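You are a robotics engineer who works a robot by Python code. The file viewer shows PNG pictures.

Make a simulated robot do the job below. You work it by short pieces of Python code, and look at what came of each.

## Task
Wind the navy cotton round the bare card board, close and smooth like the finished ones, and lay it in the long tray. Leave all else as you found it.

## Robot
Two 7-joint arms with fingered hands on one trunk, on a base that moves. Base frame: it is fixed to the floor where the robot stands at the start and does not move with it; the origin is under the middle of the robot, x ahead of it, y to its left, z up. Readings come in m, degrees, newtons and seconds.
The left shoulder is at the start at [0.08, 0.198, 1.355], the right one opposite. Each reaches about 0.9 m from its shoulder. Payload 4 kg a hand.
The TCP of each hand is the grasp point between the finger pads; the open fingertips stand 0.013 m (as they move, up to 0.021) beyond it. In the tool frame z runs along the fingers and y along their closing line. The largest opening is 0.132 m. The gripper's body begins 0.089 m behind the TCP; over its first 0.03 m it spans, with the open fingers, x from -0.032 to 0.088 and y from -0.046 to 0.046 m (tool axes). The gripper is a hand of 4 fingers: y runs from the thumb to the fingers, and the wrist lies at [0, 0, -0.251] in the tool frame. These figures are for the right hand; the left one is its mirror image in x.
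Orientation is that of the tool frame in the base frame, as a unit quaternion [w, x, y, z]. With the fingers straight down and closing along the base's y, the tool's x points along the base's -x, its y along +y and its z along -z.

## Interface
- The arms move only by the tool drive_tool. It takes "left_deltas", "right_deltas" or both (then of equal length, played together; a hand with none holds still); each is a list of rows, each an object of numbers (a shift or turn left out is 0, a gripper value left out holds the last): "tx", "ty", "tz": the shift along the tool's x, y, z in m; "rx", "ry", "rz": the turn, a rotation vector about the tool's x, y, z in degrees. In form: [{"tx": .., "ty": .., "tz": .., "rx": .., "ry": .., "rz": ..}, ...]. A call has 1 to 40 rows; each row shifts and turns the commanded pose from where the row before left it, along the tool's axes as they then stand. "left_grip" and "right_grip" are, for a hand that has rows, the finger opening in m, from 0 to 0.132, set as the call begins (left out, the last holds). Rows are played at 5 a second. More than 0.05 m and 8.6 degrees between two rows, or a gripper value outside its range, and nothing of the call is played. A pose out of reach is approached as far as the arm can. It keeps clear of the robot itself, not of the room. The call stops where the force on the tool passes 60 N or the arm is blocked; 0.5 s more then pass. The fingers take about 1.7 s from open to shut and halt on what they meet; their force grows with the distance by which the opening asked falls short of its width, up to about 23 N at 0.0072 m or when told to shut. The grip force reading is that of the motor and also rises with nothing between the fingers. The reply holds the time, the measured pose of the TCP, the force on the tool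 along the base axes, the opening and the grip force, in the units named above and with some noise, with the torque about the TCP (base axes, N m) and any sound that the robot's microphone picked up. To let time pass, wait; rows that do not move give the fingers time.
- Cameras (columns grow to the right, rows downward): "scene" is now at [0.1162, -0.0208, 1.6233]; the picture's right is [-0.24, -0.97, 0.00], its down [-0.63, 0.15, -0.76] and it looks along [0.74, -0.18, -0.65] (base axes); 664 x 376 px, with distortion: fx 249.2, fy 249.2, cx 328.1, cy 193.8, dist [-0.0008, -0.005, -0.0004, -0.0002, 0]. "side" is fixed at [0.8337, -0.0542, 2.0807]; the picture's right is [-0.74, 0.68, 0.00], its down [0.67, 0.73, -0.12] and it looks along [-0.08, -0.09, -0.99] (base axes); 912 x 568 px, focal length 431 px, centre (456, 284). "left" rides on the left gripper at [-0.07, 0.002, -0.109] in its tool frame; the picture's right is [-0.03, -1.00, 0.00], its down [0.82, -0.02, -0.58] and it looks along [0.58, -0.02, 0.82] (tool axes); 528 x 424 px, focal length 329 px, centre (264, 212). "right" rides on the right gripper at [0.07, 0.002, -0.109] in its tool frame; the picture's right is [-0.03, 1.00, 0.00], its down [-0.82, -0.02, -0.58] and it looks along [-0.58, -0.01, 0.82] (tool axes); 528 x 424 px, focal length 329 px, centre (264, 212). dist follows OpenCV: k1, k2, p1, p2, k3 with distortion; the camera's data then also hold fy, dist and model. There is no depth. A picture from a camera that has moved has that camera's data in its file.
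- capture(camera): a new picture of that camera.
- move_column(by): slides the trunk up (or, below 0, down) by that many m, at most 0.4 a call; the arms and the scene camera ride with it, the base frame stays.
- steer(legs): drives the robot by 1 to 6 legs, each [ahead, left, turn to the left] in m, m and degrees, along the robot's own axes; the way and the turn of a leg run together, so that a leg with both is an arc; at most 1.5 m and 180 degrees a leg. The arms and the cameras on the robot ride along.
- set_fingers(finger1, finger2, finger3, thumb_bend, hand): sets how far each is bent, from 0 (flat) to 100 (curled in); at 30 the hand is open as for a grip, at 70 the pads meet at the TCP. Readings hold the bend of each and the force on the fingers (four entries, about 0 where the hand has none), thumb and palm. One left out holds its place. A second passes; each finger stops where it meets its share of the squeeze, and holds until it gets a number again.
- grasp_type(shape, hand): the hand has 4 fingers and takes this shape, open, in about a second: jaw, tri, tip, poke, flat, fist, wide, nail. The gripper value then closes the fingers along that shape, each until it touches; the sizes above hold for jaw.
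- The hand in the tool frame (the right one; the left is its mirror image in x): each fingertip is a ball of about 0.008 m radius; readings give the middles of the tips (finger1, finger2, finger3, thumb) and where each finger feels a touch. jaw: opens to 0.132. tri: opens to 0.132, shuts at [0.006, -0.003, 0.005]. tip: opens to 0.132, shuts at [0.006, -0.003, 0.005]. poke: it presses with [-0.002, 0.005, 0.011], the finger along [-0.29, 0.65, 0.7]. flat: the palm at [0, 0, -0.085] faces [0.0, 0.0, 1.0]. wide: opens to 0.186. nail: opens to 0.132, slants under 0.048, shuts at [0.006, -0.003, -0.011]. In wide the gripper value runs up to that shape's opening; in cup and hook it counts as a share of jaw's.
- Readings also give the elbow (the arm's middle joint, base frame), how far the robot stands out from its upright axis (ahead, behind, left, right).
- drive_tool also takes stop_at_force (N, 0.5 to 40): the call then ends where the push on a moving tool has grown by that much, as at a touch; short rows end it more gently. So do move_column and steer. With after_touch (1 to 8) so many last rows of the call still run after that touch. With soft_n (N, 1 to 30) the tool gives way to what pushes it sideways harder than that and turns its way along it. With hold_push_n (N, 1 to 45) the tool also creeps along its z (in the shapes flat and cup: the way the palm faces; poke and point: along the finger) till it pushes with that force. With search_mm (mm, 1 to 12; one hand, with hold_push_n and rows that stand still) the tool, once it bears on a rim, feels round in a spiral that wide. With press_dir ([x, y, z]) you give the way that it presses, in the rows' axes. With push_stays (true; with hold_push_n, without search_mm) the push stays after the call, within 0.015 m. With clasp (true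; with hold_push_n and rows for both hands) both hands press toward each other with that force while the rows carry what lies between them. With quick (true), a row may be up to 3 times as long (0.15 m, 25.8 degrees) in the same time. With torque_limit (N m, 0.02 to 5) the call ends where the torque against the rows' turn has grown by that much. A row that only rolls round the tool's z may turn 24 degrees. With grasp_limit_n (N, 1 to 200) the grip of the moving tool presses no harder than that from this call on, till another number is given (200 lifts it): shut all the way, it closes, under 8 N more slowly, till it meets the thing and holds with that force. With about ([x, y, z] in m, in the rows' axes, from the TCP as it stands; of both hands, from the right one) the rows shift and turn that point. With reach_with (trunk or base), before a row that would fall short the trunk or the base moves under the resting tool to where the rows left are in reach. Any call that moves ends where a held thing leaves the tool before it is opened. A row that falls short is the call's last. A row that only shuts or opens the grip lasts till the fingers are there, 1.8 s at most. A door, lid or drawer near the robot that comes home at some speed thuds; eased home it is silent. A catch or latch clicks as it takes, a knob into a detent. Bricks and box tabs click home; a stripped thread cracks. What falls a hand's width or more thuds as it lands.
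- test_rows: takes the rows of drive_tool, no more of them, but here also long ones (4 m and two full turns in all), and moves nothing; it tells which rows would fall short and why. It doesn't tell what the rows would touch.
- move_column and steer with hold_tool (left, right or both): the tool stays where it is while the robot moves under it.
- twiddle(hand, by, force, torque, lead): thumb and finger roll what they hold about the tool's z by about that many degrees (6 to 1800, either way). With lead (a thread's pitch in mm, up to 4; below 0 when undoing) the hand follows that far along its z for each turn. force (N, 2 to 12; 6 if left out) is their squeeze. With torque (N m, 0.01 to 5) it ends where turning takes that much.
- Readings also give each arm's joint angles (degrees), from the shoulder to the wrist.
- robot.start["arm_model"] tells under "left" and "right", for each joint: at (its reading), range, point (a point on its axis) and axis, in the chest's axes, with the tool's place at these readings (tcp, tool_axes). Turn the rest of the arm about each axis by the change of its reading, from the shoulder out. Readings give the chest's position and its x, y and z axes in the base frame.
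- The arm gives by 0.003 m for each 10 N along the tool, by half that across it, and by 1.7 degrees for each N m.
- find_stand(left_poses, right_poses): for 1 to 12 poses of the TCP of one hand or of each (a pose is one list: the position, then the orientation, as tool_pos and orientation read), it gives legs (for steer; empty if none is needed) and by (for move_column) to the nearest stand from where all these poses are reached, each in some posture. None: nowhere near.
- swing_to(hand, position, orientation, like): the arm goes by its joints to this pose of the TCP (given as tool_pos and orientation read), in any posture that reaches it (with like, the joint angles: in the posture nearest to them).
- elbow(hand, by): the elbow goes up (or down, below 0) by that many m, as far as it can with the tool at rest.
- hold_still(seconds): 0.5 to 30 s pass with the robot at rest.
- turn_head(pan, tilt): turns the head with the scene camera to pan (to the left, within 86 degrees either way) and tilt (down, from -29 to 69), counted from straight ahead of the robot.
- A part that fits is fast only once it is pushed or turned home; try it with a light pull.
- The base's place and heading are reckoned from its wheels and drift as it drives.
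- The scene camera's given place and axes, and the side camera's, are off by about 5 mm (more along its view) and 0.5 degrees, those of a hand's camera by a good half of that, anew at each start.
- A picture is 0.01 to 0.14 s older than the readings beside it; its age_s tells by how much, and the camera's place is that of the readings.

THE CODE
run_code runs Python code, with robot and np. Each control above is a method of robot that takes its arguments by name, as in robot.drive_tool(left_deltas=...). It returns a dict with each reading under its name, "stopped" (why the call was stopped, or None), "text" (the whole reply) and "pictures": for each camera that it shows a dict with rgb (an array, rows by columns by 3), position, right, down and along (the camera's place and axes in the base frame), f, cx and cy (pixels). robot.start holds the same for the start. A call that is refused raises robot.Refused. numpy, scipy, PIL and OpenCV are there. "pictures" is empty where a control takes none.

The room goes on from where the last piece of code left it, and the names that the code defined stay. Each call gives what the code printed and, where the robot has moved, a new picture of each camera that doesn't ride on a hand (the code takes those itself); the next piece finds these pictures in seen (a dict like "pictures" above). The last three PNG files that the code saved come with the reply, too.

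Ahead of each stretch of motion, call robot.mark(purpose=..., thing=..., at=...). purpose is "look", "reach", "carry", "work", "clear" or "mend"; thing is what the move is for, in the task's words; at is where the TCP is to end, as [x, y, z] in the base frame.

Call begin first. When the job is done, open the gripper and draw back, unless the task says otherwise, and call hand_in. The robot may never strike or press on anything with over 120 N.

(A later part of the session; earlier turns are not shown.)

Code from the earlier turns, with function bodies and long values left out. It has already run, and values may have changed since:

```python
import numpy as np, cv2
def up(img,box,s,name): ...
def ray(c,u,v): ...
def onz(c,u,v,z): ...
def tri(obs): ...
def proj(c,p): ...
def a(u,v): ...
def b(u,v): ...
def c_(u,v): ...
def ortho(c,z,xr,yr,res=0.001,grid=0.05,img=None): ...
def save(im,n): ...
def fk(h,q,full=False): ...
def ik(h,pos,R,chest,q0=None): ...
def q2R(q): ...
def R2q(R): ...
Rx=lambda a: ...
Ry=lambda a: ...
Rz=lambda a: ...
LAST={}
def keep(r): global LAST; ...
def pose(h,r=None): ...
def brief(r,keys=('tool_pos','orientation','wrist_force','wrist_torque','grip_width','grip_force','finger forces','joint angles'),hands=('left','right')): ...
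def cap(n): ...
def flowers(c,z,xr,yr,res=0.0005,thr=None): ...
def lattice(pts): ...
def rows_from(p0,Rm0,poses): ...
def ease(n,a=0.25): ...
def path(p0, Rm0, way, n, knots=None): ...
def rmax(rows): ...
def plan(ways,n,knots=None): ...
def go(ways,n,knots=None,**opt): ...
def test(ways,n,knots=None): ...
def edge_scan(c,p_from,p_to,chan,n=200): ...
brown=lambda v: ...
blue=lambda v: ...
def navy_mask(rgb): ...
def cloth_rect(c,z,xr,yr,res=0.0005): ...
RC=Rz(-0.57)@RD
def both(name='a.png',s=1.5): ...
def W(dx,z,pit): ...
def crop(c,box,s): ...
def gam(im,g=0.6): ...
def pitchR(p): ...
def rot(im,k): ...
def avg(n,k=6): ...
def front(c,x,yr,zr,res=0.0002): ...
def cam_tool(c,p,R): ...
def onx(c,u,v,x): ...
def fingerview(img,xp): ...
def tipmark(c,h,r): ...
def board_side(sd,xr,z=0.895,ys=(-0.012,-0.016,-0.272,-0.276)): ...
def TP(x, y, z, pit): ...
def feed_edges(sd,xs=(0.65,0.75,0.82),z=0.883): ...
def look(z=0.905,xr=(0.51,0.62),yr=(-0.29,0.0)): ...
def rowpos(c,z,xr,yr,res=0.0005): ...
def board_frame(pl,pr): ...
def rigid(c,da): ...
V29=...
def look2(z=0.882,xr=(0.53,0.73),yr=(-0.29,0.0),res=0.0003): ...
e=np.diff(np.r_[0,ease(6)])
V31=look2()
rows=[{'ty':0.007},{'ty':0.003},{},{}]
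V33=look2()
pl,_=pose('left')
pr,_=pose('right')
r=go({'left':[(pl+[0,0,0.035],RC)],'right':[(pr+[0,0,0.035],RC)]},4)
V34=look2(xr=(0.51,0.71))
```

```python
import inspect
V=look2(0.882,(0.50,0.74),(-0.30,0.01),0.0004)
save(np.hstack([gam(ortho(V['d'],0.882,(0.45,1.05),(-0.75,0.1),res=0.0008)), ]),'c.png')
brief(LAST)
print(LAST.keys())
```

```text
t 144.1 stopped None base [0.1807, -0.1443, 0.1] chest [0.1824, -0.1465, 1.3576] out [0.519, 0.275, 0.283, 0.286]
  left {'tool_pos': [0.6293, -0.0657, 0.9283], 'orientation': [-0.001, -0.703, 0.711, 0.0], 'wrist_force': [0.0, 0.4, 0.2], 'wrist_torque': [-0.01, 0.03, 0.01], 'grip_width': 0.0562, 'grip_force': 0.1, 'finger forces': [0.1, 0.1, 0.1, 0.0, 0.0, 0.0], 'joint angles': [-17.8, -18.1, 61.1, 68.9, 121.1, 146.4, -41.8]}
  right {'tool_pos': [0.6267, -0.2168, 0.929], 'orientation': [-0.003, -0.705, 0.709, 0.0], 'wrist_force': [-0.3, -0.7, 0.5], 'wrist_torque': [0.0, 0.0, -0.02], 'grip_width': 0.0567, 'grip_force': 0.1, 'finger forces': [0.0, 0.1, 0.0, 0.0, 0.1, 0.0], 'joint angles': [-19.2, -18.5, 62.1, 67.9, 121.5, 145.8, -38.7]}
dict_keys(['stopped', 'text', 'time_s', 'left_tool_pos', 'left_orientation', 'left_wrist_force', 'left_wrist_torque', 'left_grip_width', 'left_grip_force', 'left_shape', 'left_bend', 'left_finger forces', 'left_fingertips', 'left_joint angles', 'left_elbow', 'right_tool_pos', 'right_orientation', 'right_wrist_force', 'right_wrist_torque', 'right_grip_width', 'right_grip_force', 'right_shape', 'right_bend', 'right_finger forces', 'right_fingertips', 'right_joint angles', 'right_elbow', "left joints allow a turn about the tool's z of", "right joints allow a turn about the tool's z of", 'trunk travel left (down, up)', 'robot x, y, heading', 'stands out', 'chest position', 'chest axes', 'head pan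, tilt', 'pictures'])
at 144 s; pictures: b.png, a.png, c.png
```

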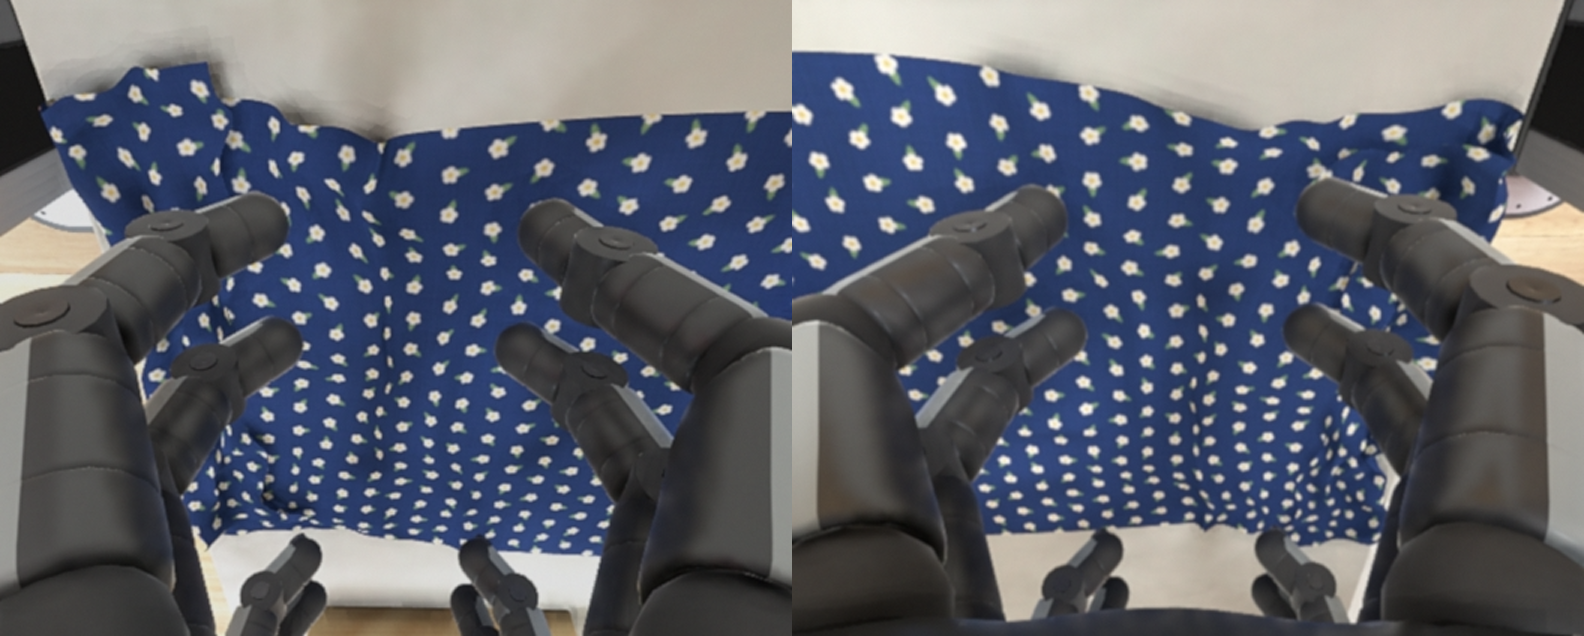

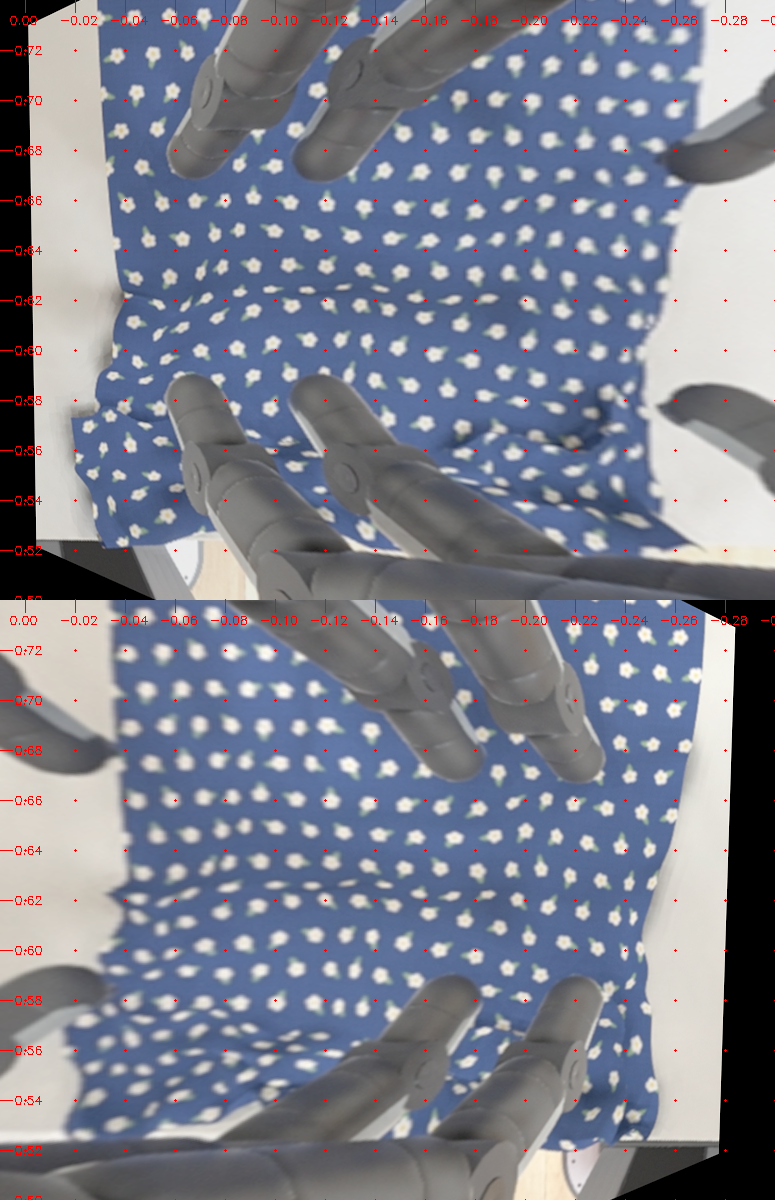

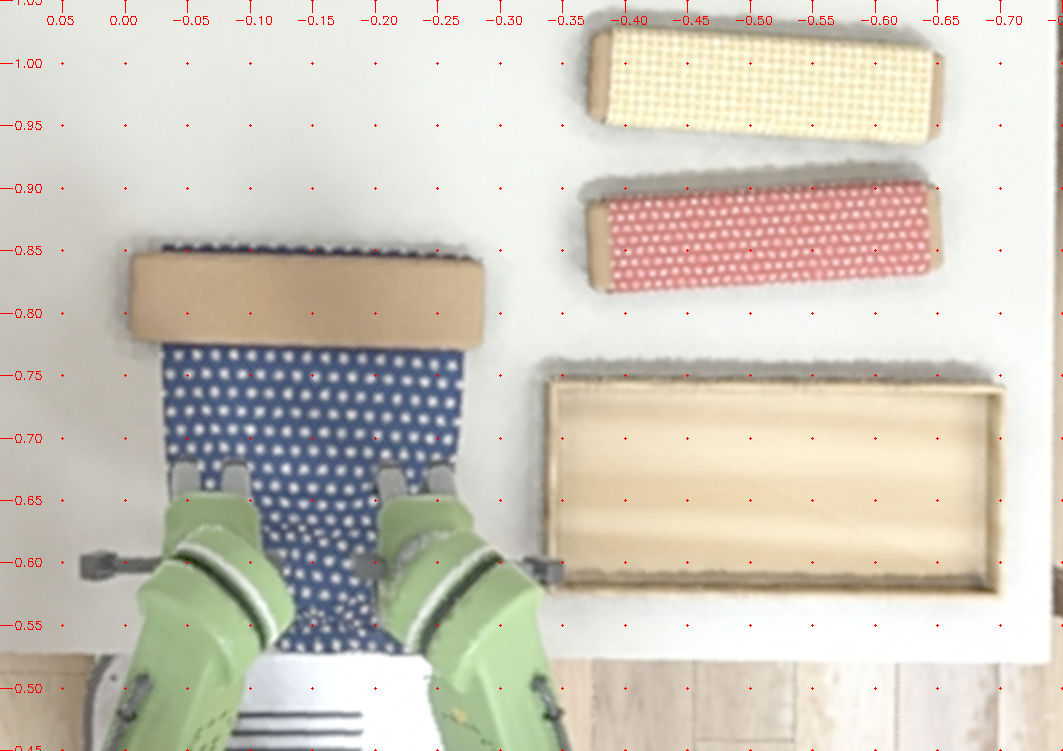

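```python
print(LAST['left_fingertips'],LAST['right_fingertips'],LAST['left_bend'])
save(gam(crop(V['s'],(255,150,405,260),9)),'c.png')
save(np.hstack([gam(crop(V['l'],(10,20,290,400),3)),gam(crop(V['r'],(240,20,520,400),3))]),'a.png')
```

```text
[[-0.018, 0.0363, 0.0052], [0.018, 0.0347, 0.0046], [0.0178, -0.0354, 0.0056], [-0.0176, -0.0354, 0.0044]] [[0.018, 0.0364, 0.006], [-0.0183, 0.0358, 0.0046], [-0.0181, -0.0374, 0.0065], [0.0179, -0.0358, 0.0049]] [53.0, 53.0, 53.0, 53.0]
at 144 s; pictures: c.png, a.png
```

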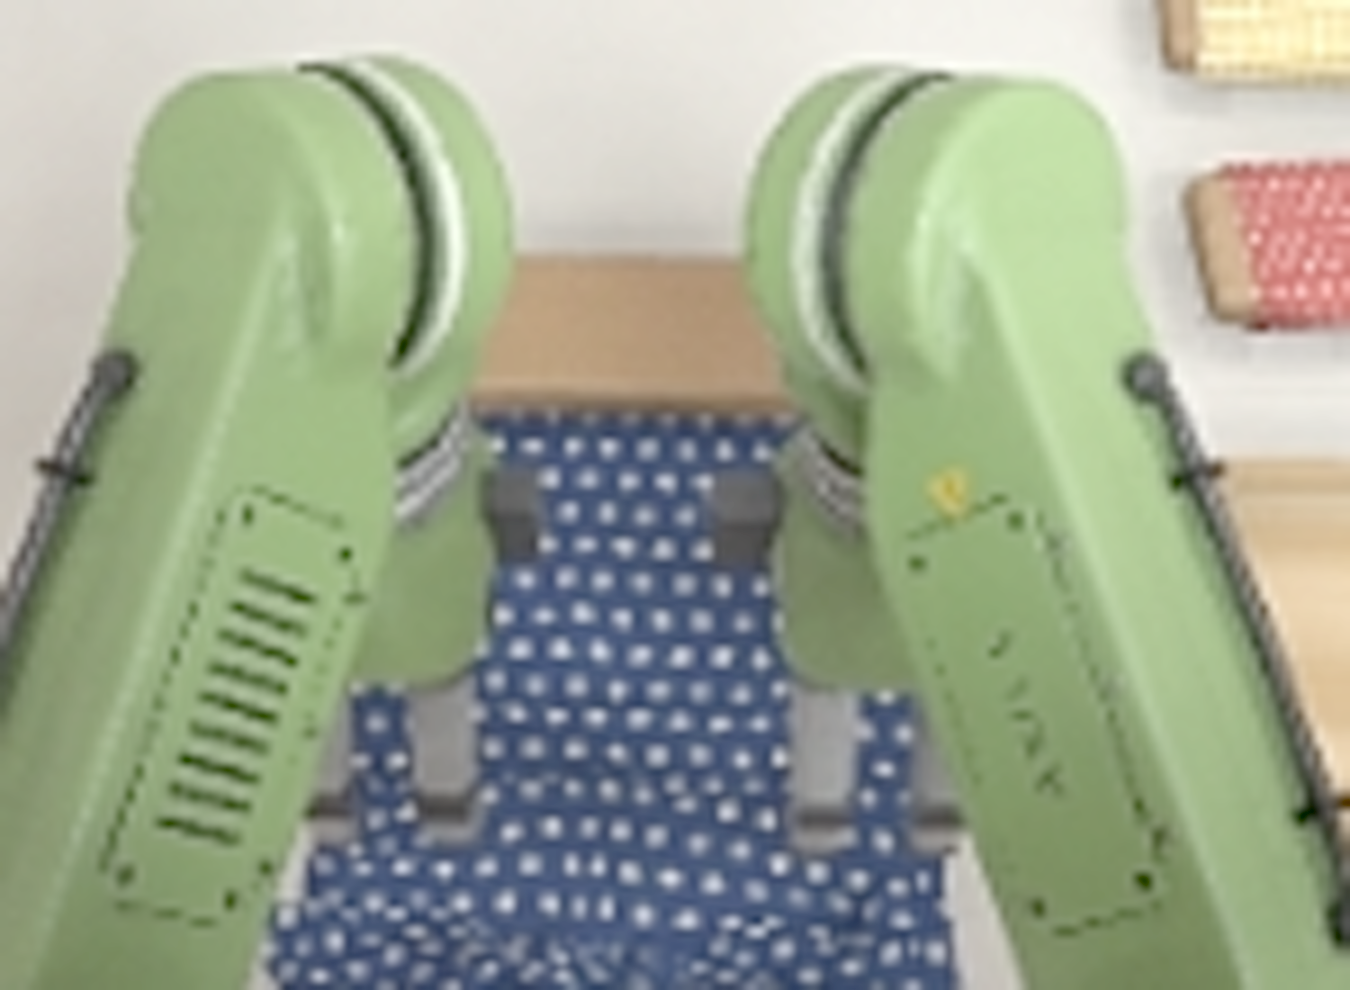

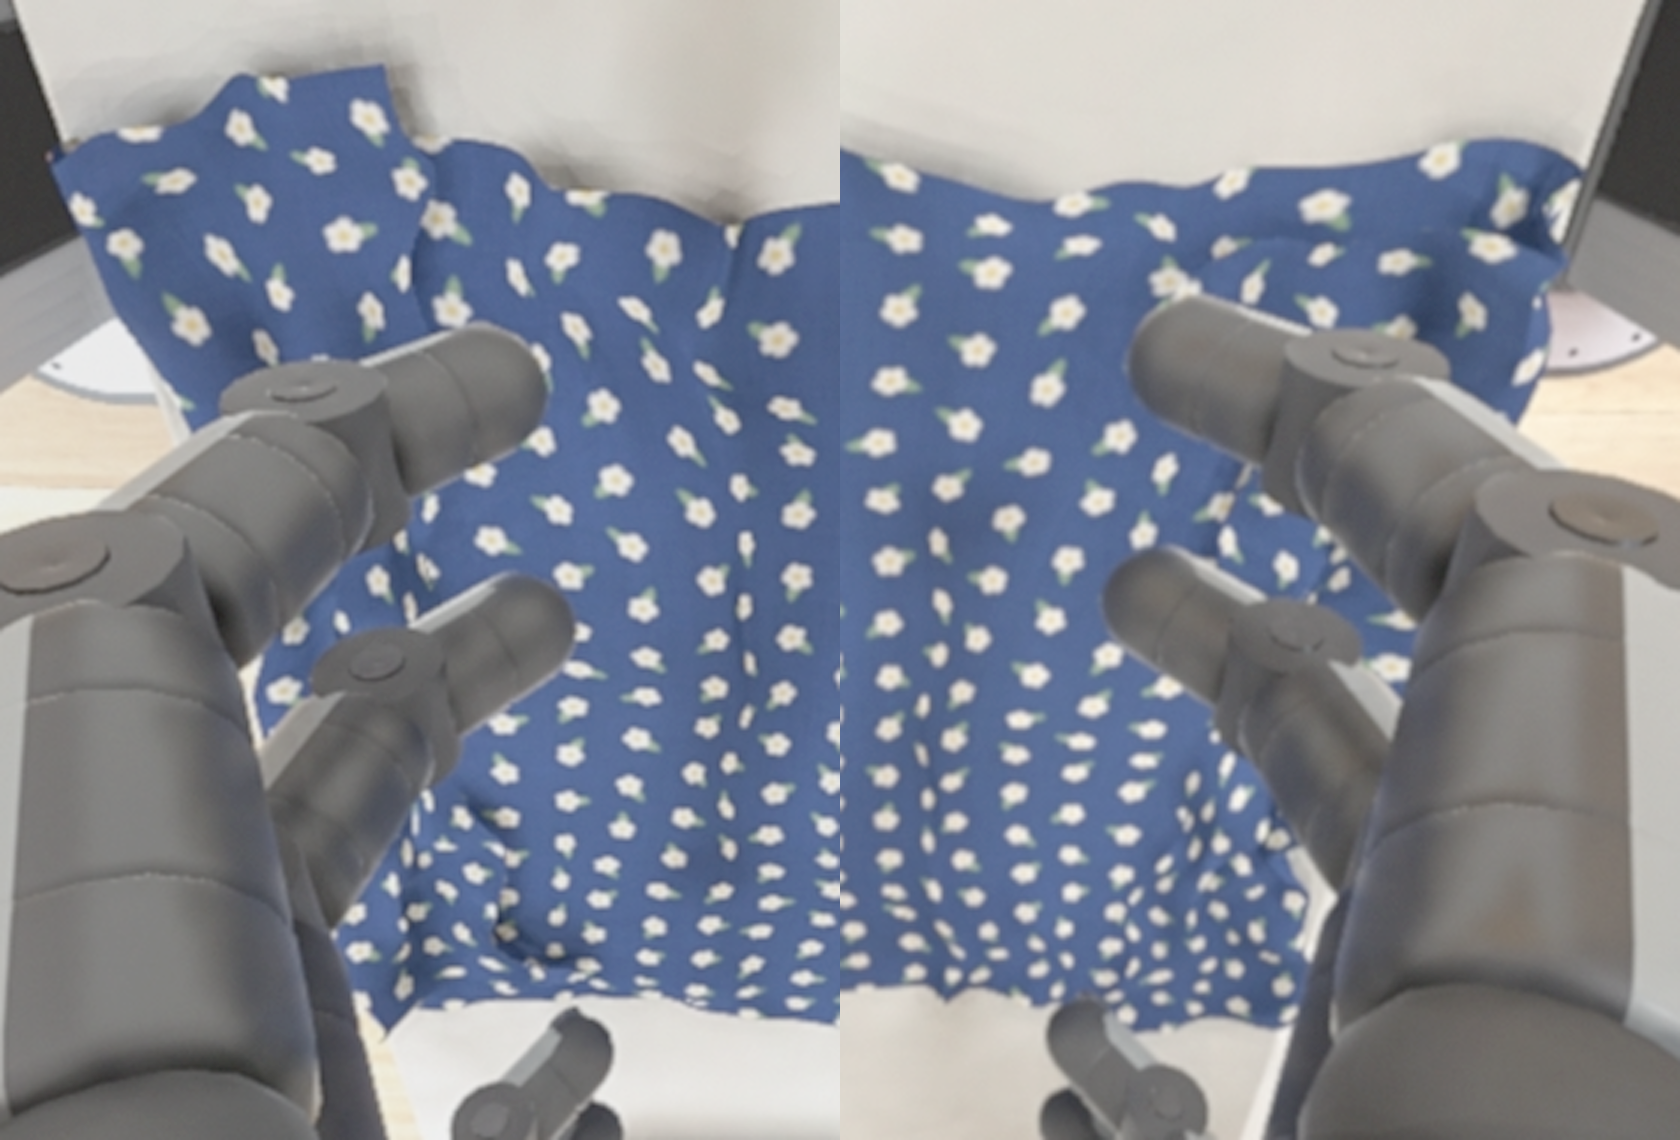

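```python
def tipTCP(x,y,z,pit,ty=0.036):
    R=pitchR(pit); return (np.array([x,y,z])-R@np.array([0,ty,0.005]),R)
pit=-12
w={'left':[tipTCP(0.600,-0.068,0.905,pit),tipTCP(0.600,-0.068,0.8925,pit)],'right':[tipTCP(0.601,-0.216,0.905,pit),tipTCP(0.601,-0.216,0.8925,pit)]}
print(w['left'][1][0])
w2={'left':w['left']+[tipTCP(0.535,-0.063,0.8925,pit)],'right':w['right']+[tipTCP(0.535,-0.221,0.8925,pit)]}
test(w2,20)
```

```text
[ 0.6342 -0.0684  0.9049]
[(np.float64(0.01093318550366167), np.float64(1.7092335290685574)), (np.float64(0.011087731370005686), np.float64(1.731940521289905))]
every row is in reach
left fingertips at the last pose, as now bent (base frame): [[0.534, -0.045, 0.892], [0.535, -0.081, 0.892], [0.603, -0.082, 0.907], [0.605, -0.046, 0.907]]
right fingertips at the last pose, as now bent (base frame): [[0.533, -0.239, 0.89], [0.534, -0.203, 0.892], [0.606, -0.204, 0.906], [0.604, -0.24, 0.907]]
at 144 s; pictures: scene, side
```

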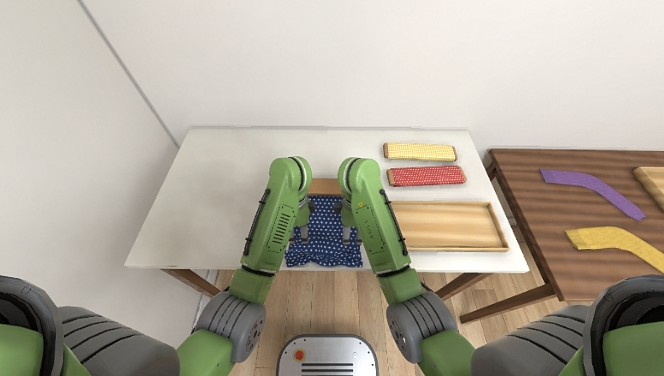

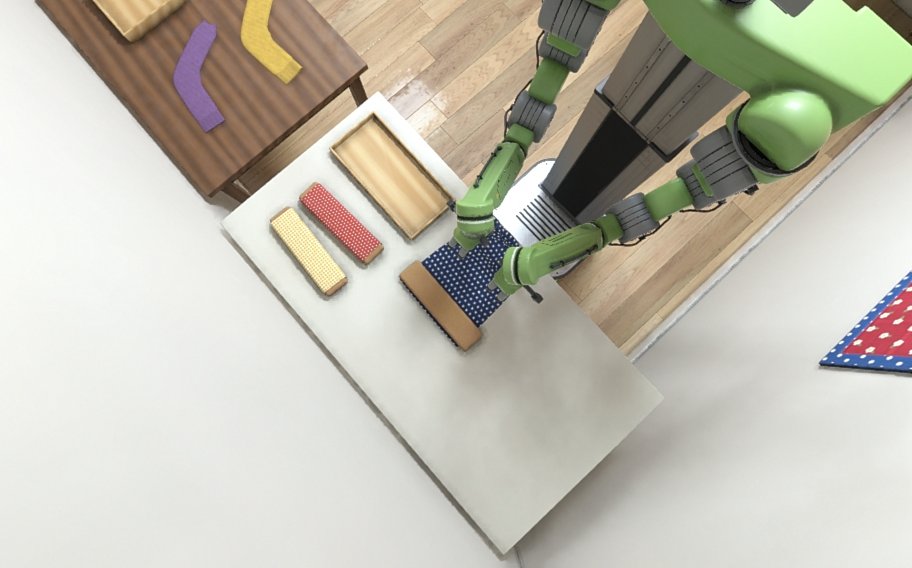

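```python
def tips(h,r=None):
    p,R=pose(h,r); return p+np.array((r or LAST)[h+'_fingertips'])@R.T
def short(r):
    print('t',r['time_s'],'stop',r['stopped'],[ (k,r[k]) for k in r if 'sound' in k])
    for h in ('left','right'):
        print('  ',h,r[h+'_tool_pos'],'F',r[h+'_wrist_force'],'w',r[h+'_grip_width'],'ff',r[h+'_finger forces'])
robot.mark(purpose='mend',thing='navy cotton',at=[0.634,-0.068,0.905])
r=go(w,6); short(r)
robot.mark(purpose='mend',thing='navy cotton',at=[0.569,-0.063,0.903])
kw={}
for h,dy in (('left',0.005),('right',-0.005)):
    p0,R0=pose(h)
    kw[h+'_deltas']=[dict()]*3+rows_from(p0,R0,path(p0,R0,[(p0+np.array([-0.065,dy,0]),R0)],13))
pd=pitchR(pit).T@np.array([0,0,-1.0])
r=keep(robot.drive_tool(**kw,hold_push_n=2.5,press_dir=[float(a) for a in pd])); short(r); R1=r
print(np.round(tips('left'),4),np.round(tips('right'),4))
robot.mark(purpose='mend',thing='navy cotton',at=[0.569,-0.063,0.925])
r=go({h:[(pose(h)[0]+np.array([0,0,0.022]),pitchR(pit))] for h in ('left','right')},3); short(r)
V=look2(0.882,(0.48,0.72),(-0.30,0.01),0.0004)
save(gam(crop(V['s'],(255,170,405,290),8)),'c.png')
```

```text
t 145.8 stop None []
   left [0.6341, -0.0674, 0.9036] F [-1.0, -0.2, -0.7] w 0.0562 ff [0.0, 0.0, 0.0, 0.1, 0.0, 0.0]
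   right [0.6347, -0.2166, 0.9054] F [0.3, -0.4, -0.8] w 0.0565 ff [0.0, 0.0, 0.0, 0.0, 0.1, 0.0]
t 149.5 stop None []
   left [0.5686, -0.0633, 0.9023] F [-0.1, -0.2, 3.4] w 0.0563 ff [0.0, 0.0, 0.0, 0.1, 0.0, 0.0]
   right [0.5689, -0.2216, 0.9025] F [0.7, -0.6, 5.0] w 0.0564 ff [0.1, 0.0, 0.1, 0.1, 0.0, 0.0]
[[ 0.5358 -0.0449  0.8904]
 [ 0.5347 -0.0809  0.8894]
 [ 0.6042 -0.0814  0.9041]
 [ 0.6043 -0.0461  0.9055]] [[ 0.5346 -0.2394  0.8905]
 [ 0.535  -0.203   0.8907]
 [ 0.607  -0.2038  0.904 ]
 [ 0.6048 -0.2398  0.905 ]]
t 150.5 stop None []
   left [0.5677, -0.0645, 0.9238] F [0.9, -0.6, -0.9] w 0.0564 ff [0.0, 0.1, 0.1, 0.0, 0.1, 0.0]
   right [0.57, -0.222, 0.9234] F [0.1, 0.6, 0.5] w 0.0563 ff [0.1, 0.0, 0.1, 0.1, 0.0, 0.0]
at 151 s; pictures: scene, side, b.png, a.png, c.png
```

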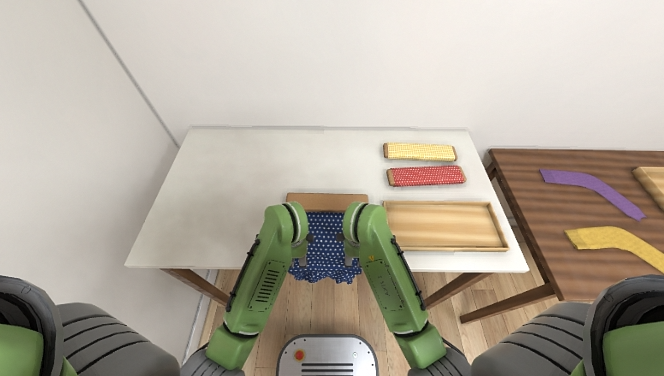

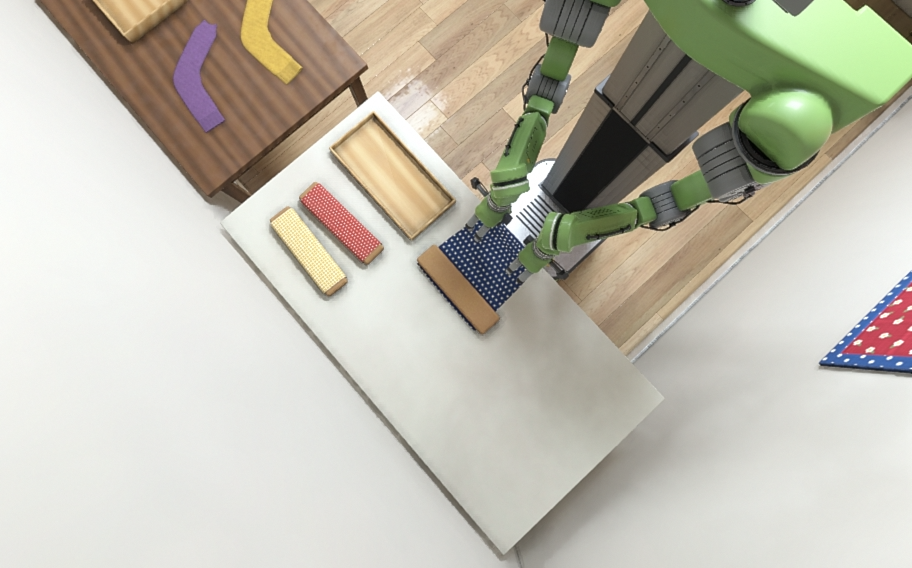

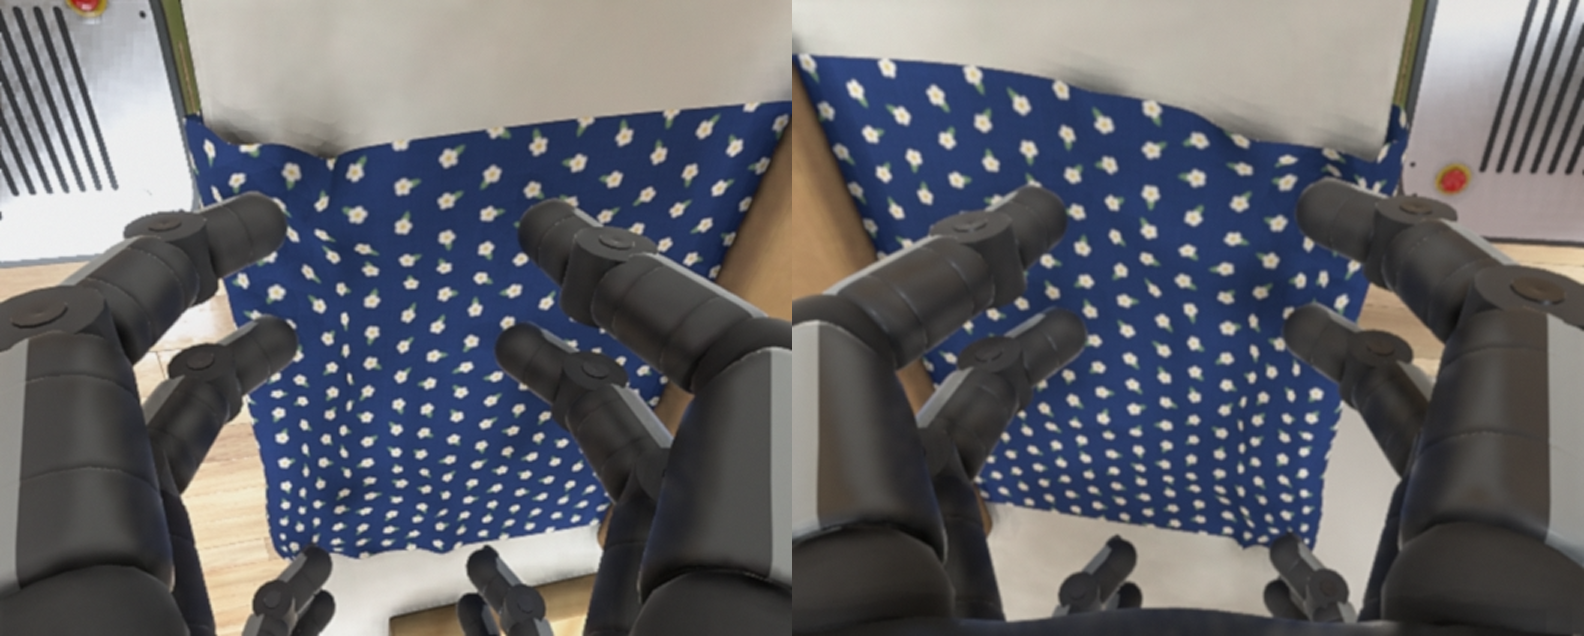

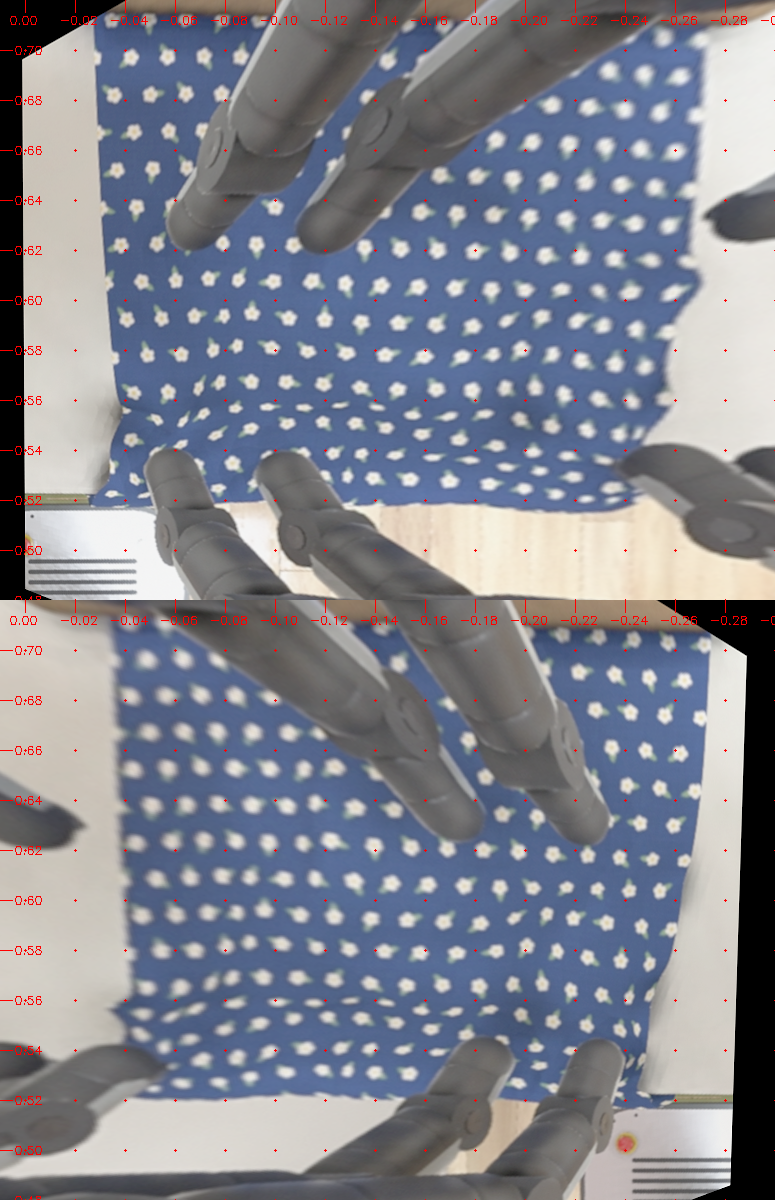

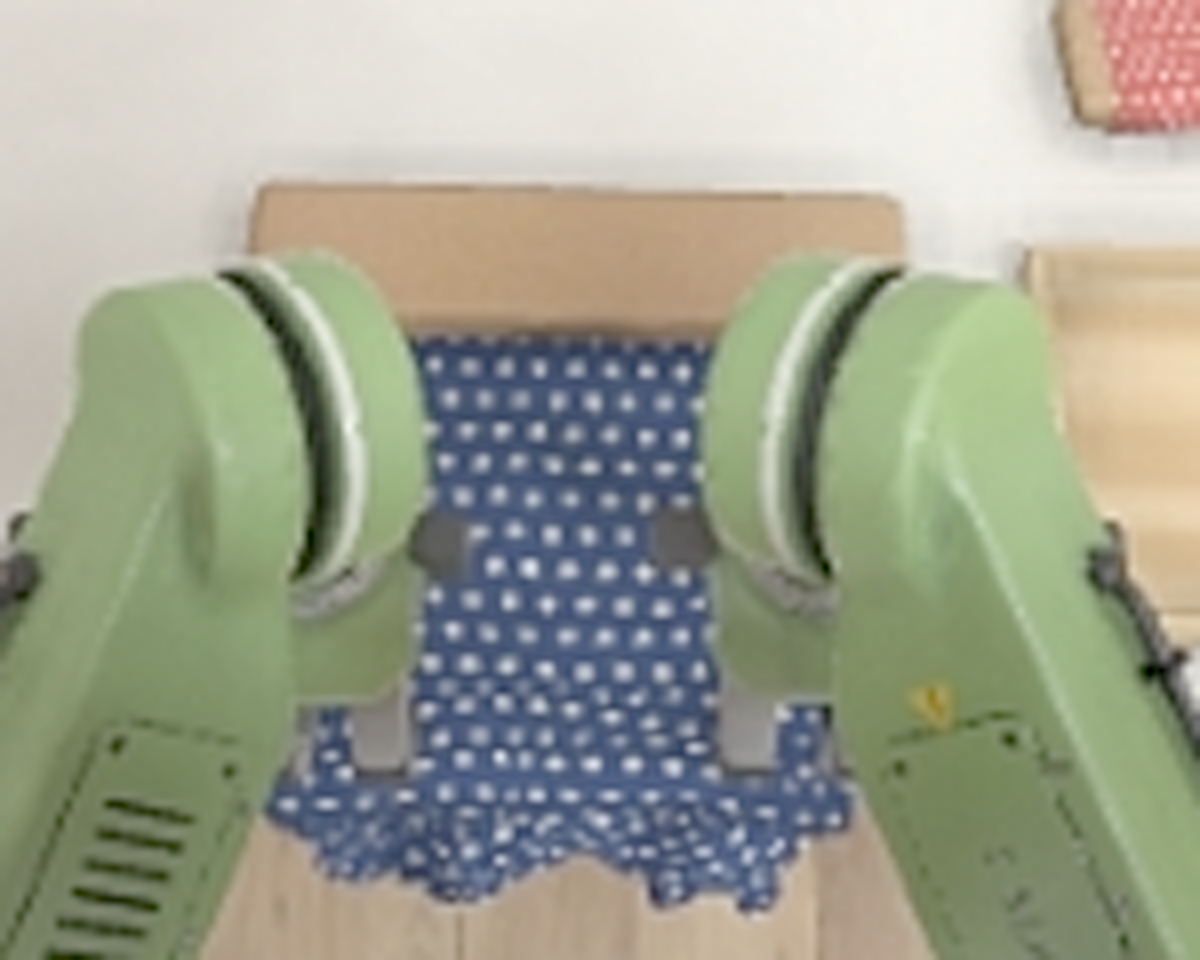

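```python
robot.mark(purpose='mend',thing='navy cotton',at=[0.44,-0.056,0.83])
r=keep(robot.steer(legs=[[-0.127,0,0]])); short(r); print(r['robot x, y, heading'],r['chest position'])
w={h:[(np.array([0.44,y,0.89]),pitchR(-50)),(np.array([0.44,y,0.835]),pitchR(-90))] for h,y in (('left',-0.056),('right',-0.233))}
test(w,16)
```

```text
t 152.8 stop None []
   left [0.4394, -0.0635, 0.9241] F [0.7, 0.4, 0.6] w 0.0564 ff [0.0, 0.0, 0.0, 0.1, 0.0, 0.0]
   right [0.4419, -0.2211, 0.9247] F [1.1, -0.4, -0.5] w 0.0563 ff [0.1, 0.1, 0.0, 0.0, 0.0, 0.0]
[0.0518, -0.1491, 0.1] [0.0516, -0.1478, 1.3583]
[(np.float64(0.008778920437911286), np.float64(6.176902129077104)), (np.float64(0.008736863269893317), np.float64(6.157218153490226))]
every row is in reach
left fingertips at the last pose, as now bent (base frame): [[0.447, -0.039, 0.798], [0.448, -0.075, 0.797], [0.447, -0.075, 0.869], [0.447, -0.039, 0.87]]
right fingertips at the last pose, as now bent (base frame): [[0.446, -0.252, 0.798], [0.446, -0.216, 0.798], [0.447, -0.216, 0.871], [0.446, -0.252, 0.87]]
at 153 s; pictures: scene, side
```

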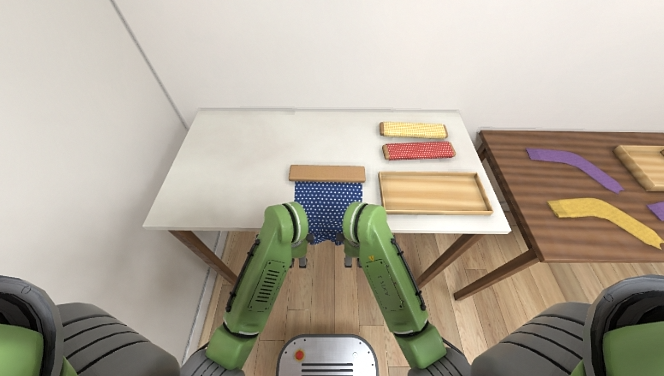

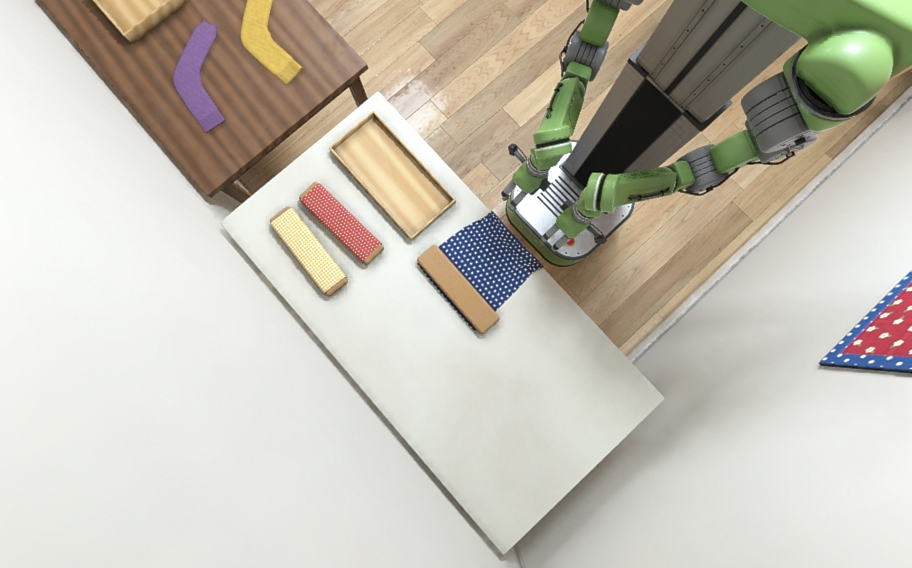

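```python
robot.mark(purpose='mend',thing='navy cotton',at=[0.45,-0.056,0.835])
w={h:[(np.array([0.44,y,0.885]),pitchR(-50)),(np.array([0.45,y,0.835]),pitchR(-90))] for h,y in (('left',-0.056),('right',-0.233))}
r=go(w,14,left_grip=0.10,right_grip=0.10); short(r)
V=both('b.png',2);V['s']=cap('scene');V['d']=cap('side')
save(np.vstack([front(V[k],0.52,(-0.29,0.0),(0.76,0.90),0.00025) for k in 'lr']),'a.png')
save(gam(crop(V['s'],(275,190,385,270),11)),'c.png')
```

```text
t 156.1 stop None []
   left [0.4511, -0.0569, 0.8341] F [0.5, 0.1, 0.0] w 0.0975 ff [0.0, 0.0, 0.0, 0.0, 0.1, 0.0]
   right [0.4499, -0.2346, 0.8349] F [0.4, 0.2, 0.9] w 0.0991 ff [0.0, 0.0, 0.0, 0.0, 0.0, 0.0]
at 156 s; pictures: scene, side, a.png, c.png
```

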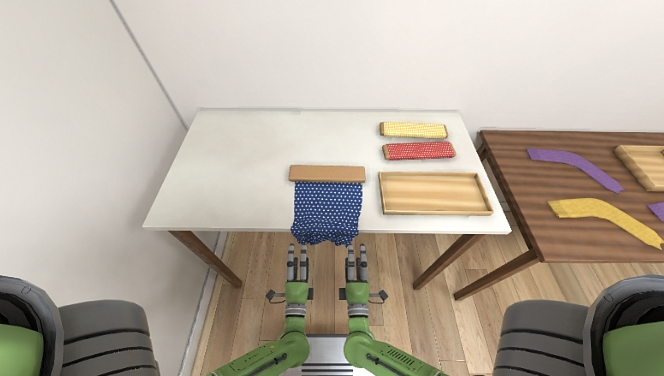

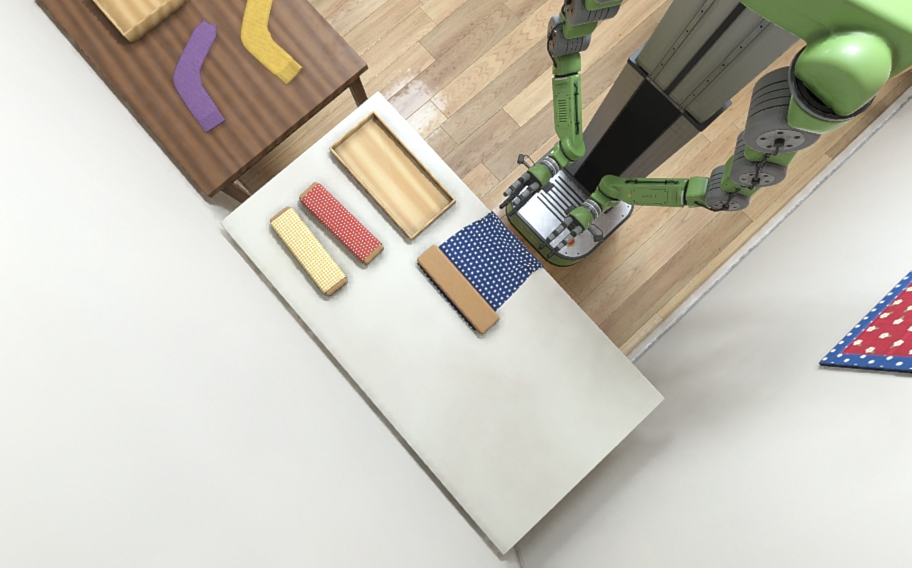

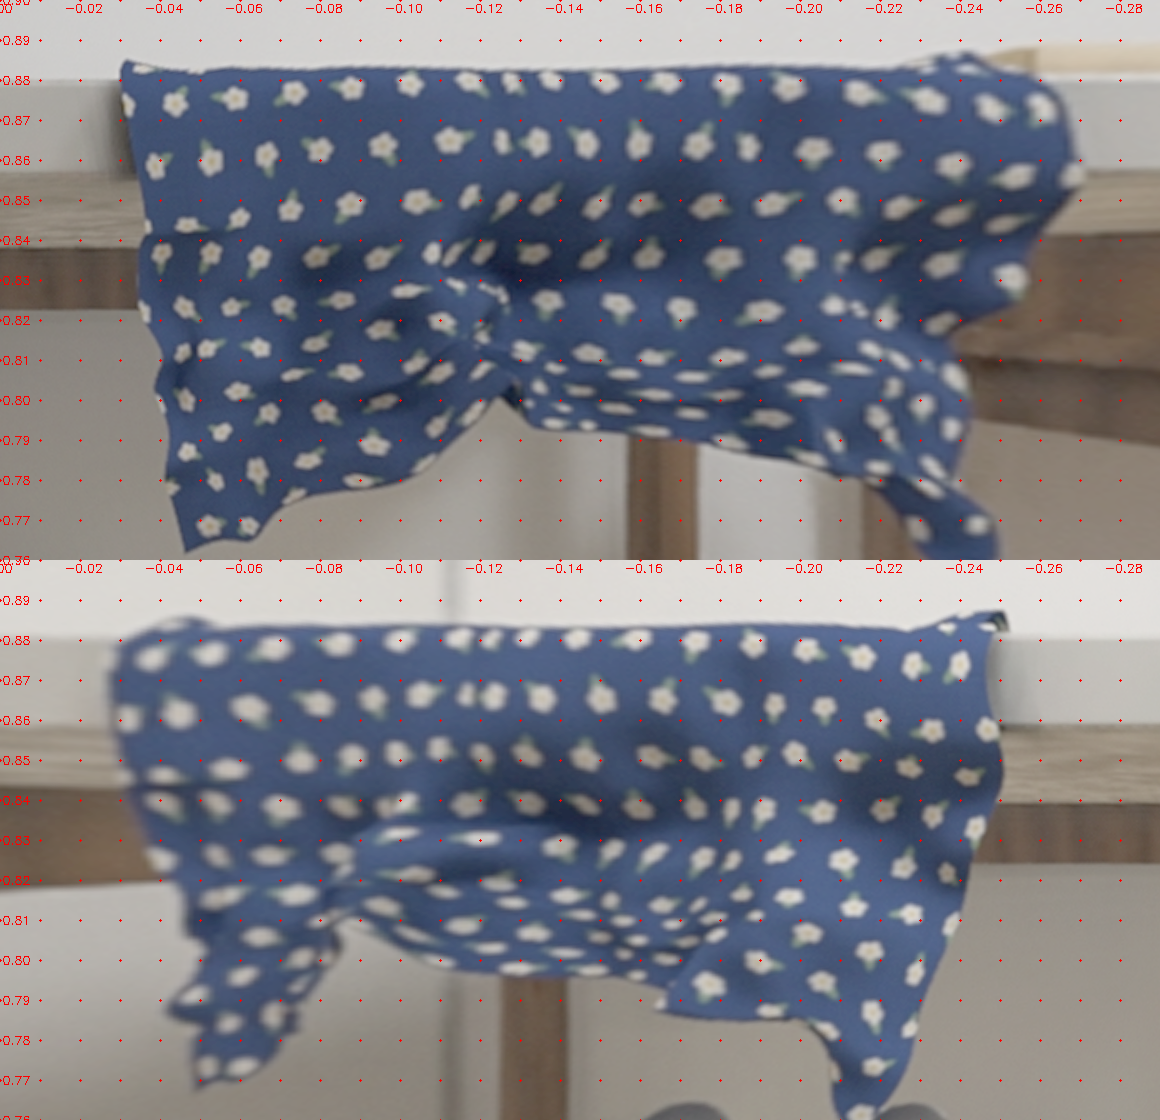

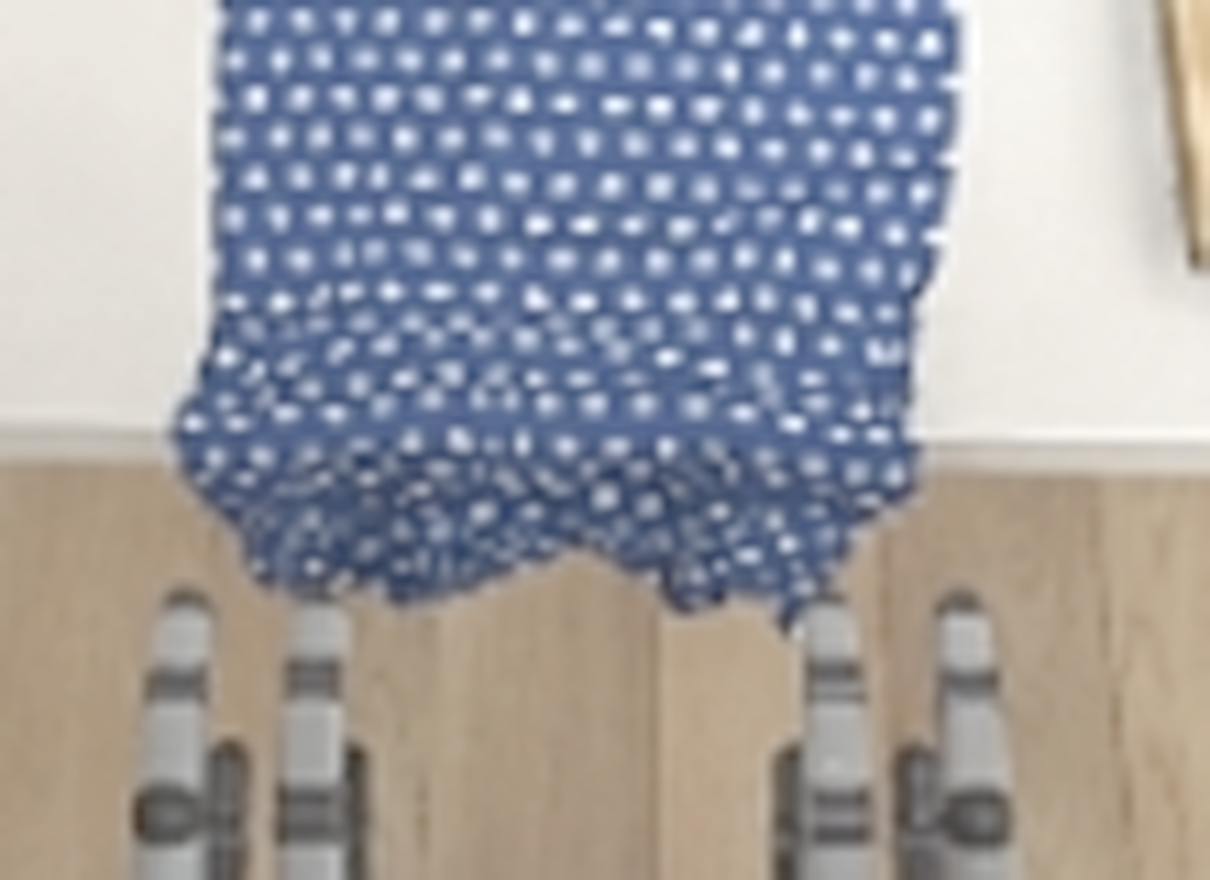

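```python
save(np.hstack([gam(cv2.resize(V[k]['rgb'],None,fx=1.8,fy=1.8,interpolation=cv2.INTER_CUBIC)) for k in 'lr']),'a.png')
for k in 'lr': print(V[k]['position'],V[k]['right'],V[k]['down'],V[k]['along'])
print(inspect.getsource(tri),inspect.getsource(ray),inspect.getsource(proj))
```

```text
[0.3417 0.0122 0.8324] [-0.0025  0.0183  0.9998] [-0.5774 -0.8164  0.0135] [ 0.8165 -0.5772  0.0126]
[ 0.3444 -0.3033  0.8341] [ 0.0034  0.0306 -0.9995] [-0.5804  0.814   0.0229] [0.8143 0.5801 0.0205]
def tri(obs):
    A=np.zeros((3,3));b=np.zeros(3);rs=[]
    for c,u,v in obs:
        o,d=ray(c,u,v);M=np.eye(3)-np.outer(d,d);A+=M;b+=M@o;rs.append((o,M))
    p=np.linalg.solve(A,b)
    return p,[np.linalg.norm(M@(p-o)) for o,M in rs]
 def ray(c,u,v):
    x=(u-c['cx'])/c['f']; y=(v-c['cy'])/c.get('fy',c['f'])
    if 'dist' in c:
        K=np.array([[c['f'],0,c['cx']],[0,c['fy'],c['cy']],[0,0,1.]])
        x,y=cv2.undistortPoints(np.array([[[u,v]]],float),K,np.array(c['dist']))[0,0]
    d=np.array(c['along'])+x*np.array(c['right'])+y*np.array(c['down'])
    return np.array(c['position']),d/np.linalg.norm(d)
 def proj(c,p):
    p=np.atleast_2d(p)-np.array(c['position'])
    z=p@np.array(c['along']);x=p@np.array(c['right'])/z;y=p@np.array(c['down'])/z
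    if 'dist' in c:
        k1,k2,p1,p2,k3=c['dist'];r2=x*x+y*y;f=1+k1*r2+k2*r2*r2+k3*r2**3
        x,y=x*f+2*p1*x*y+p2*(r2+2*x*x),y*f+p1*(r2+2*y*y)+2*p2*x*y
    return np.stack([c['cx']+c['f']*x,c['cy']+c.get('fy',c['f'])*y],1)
at 156 s; pictures: a.png
```

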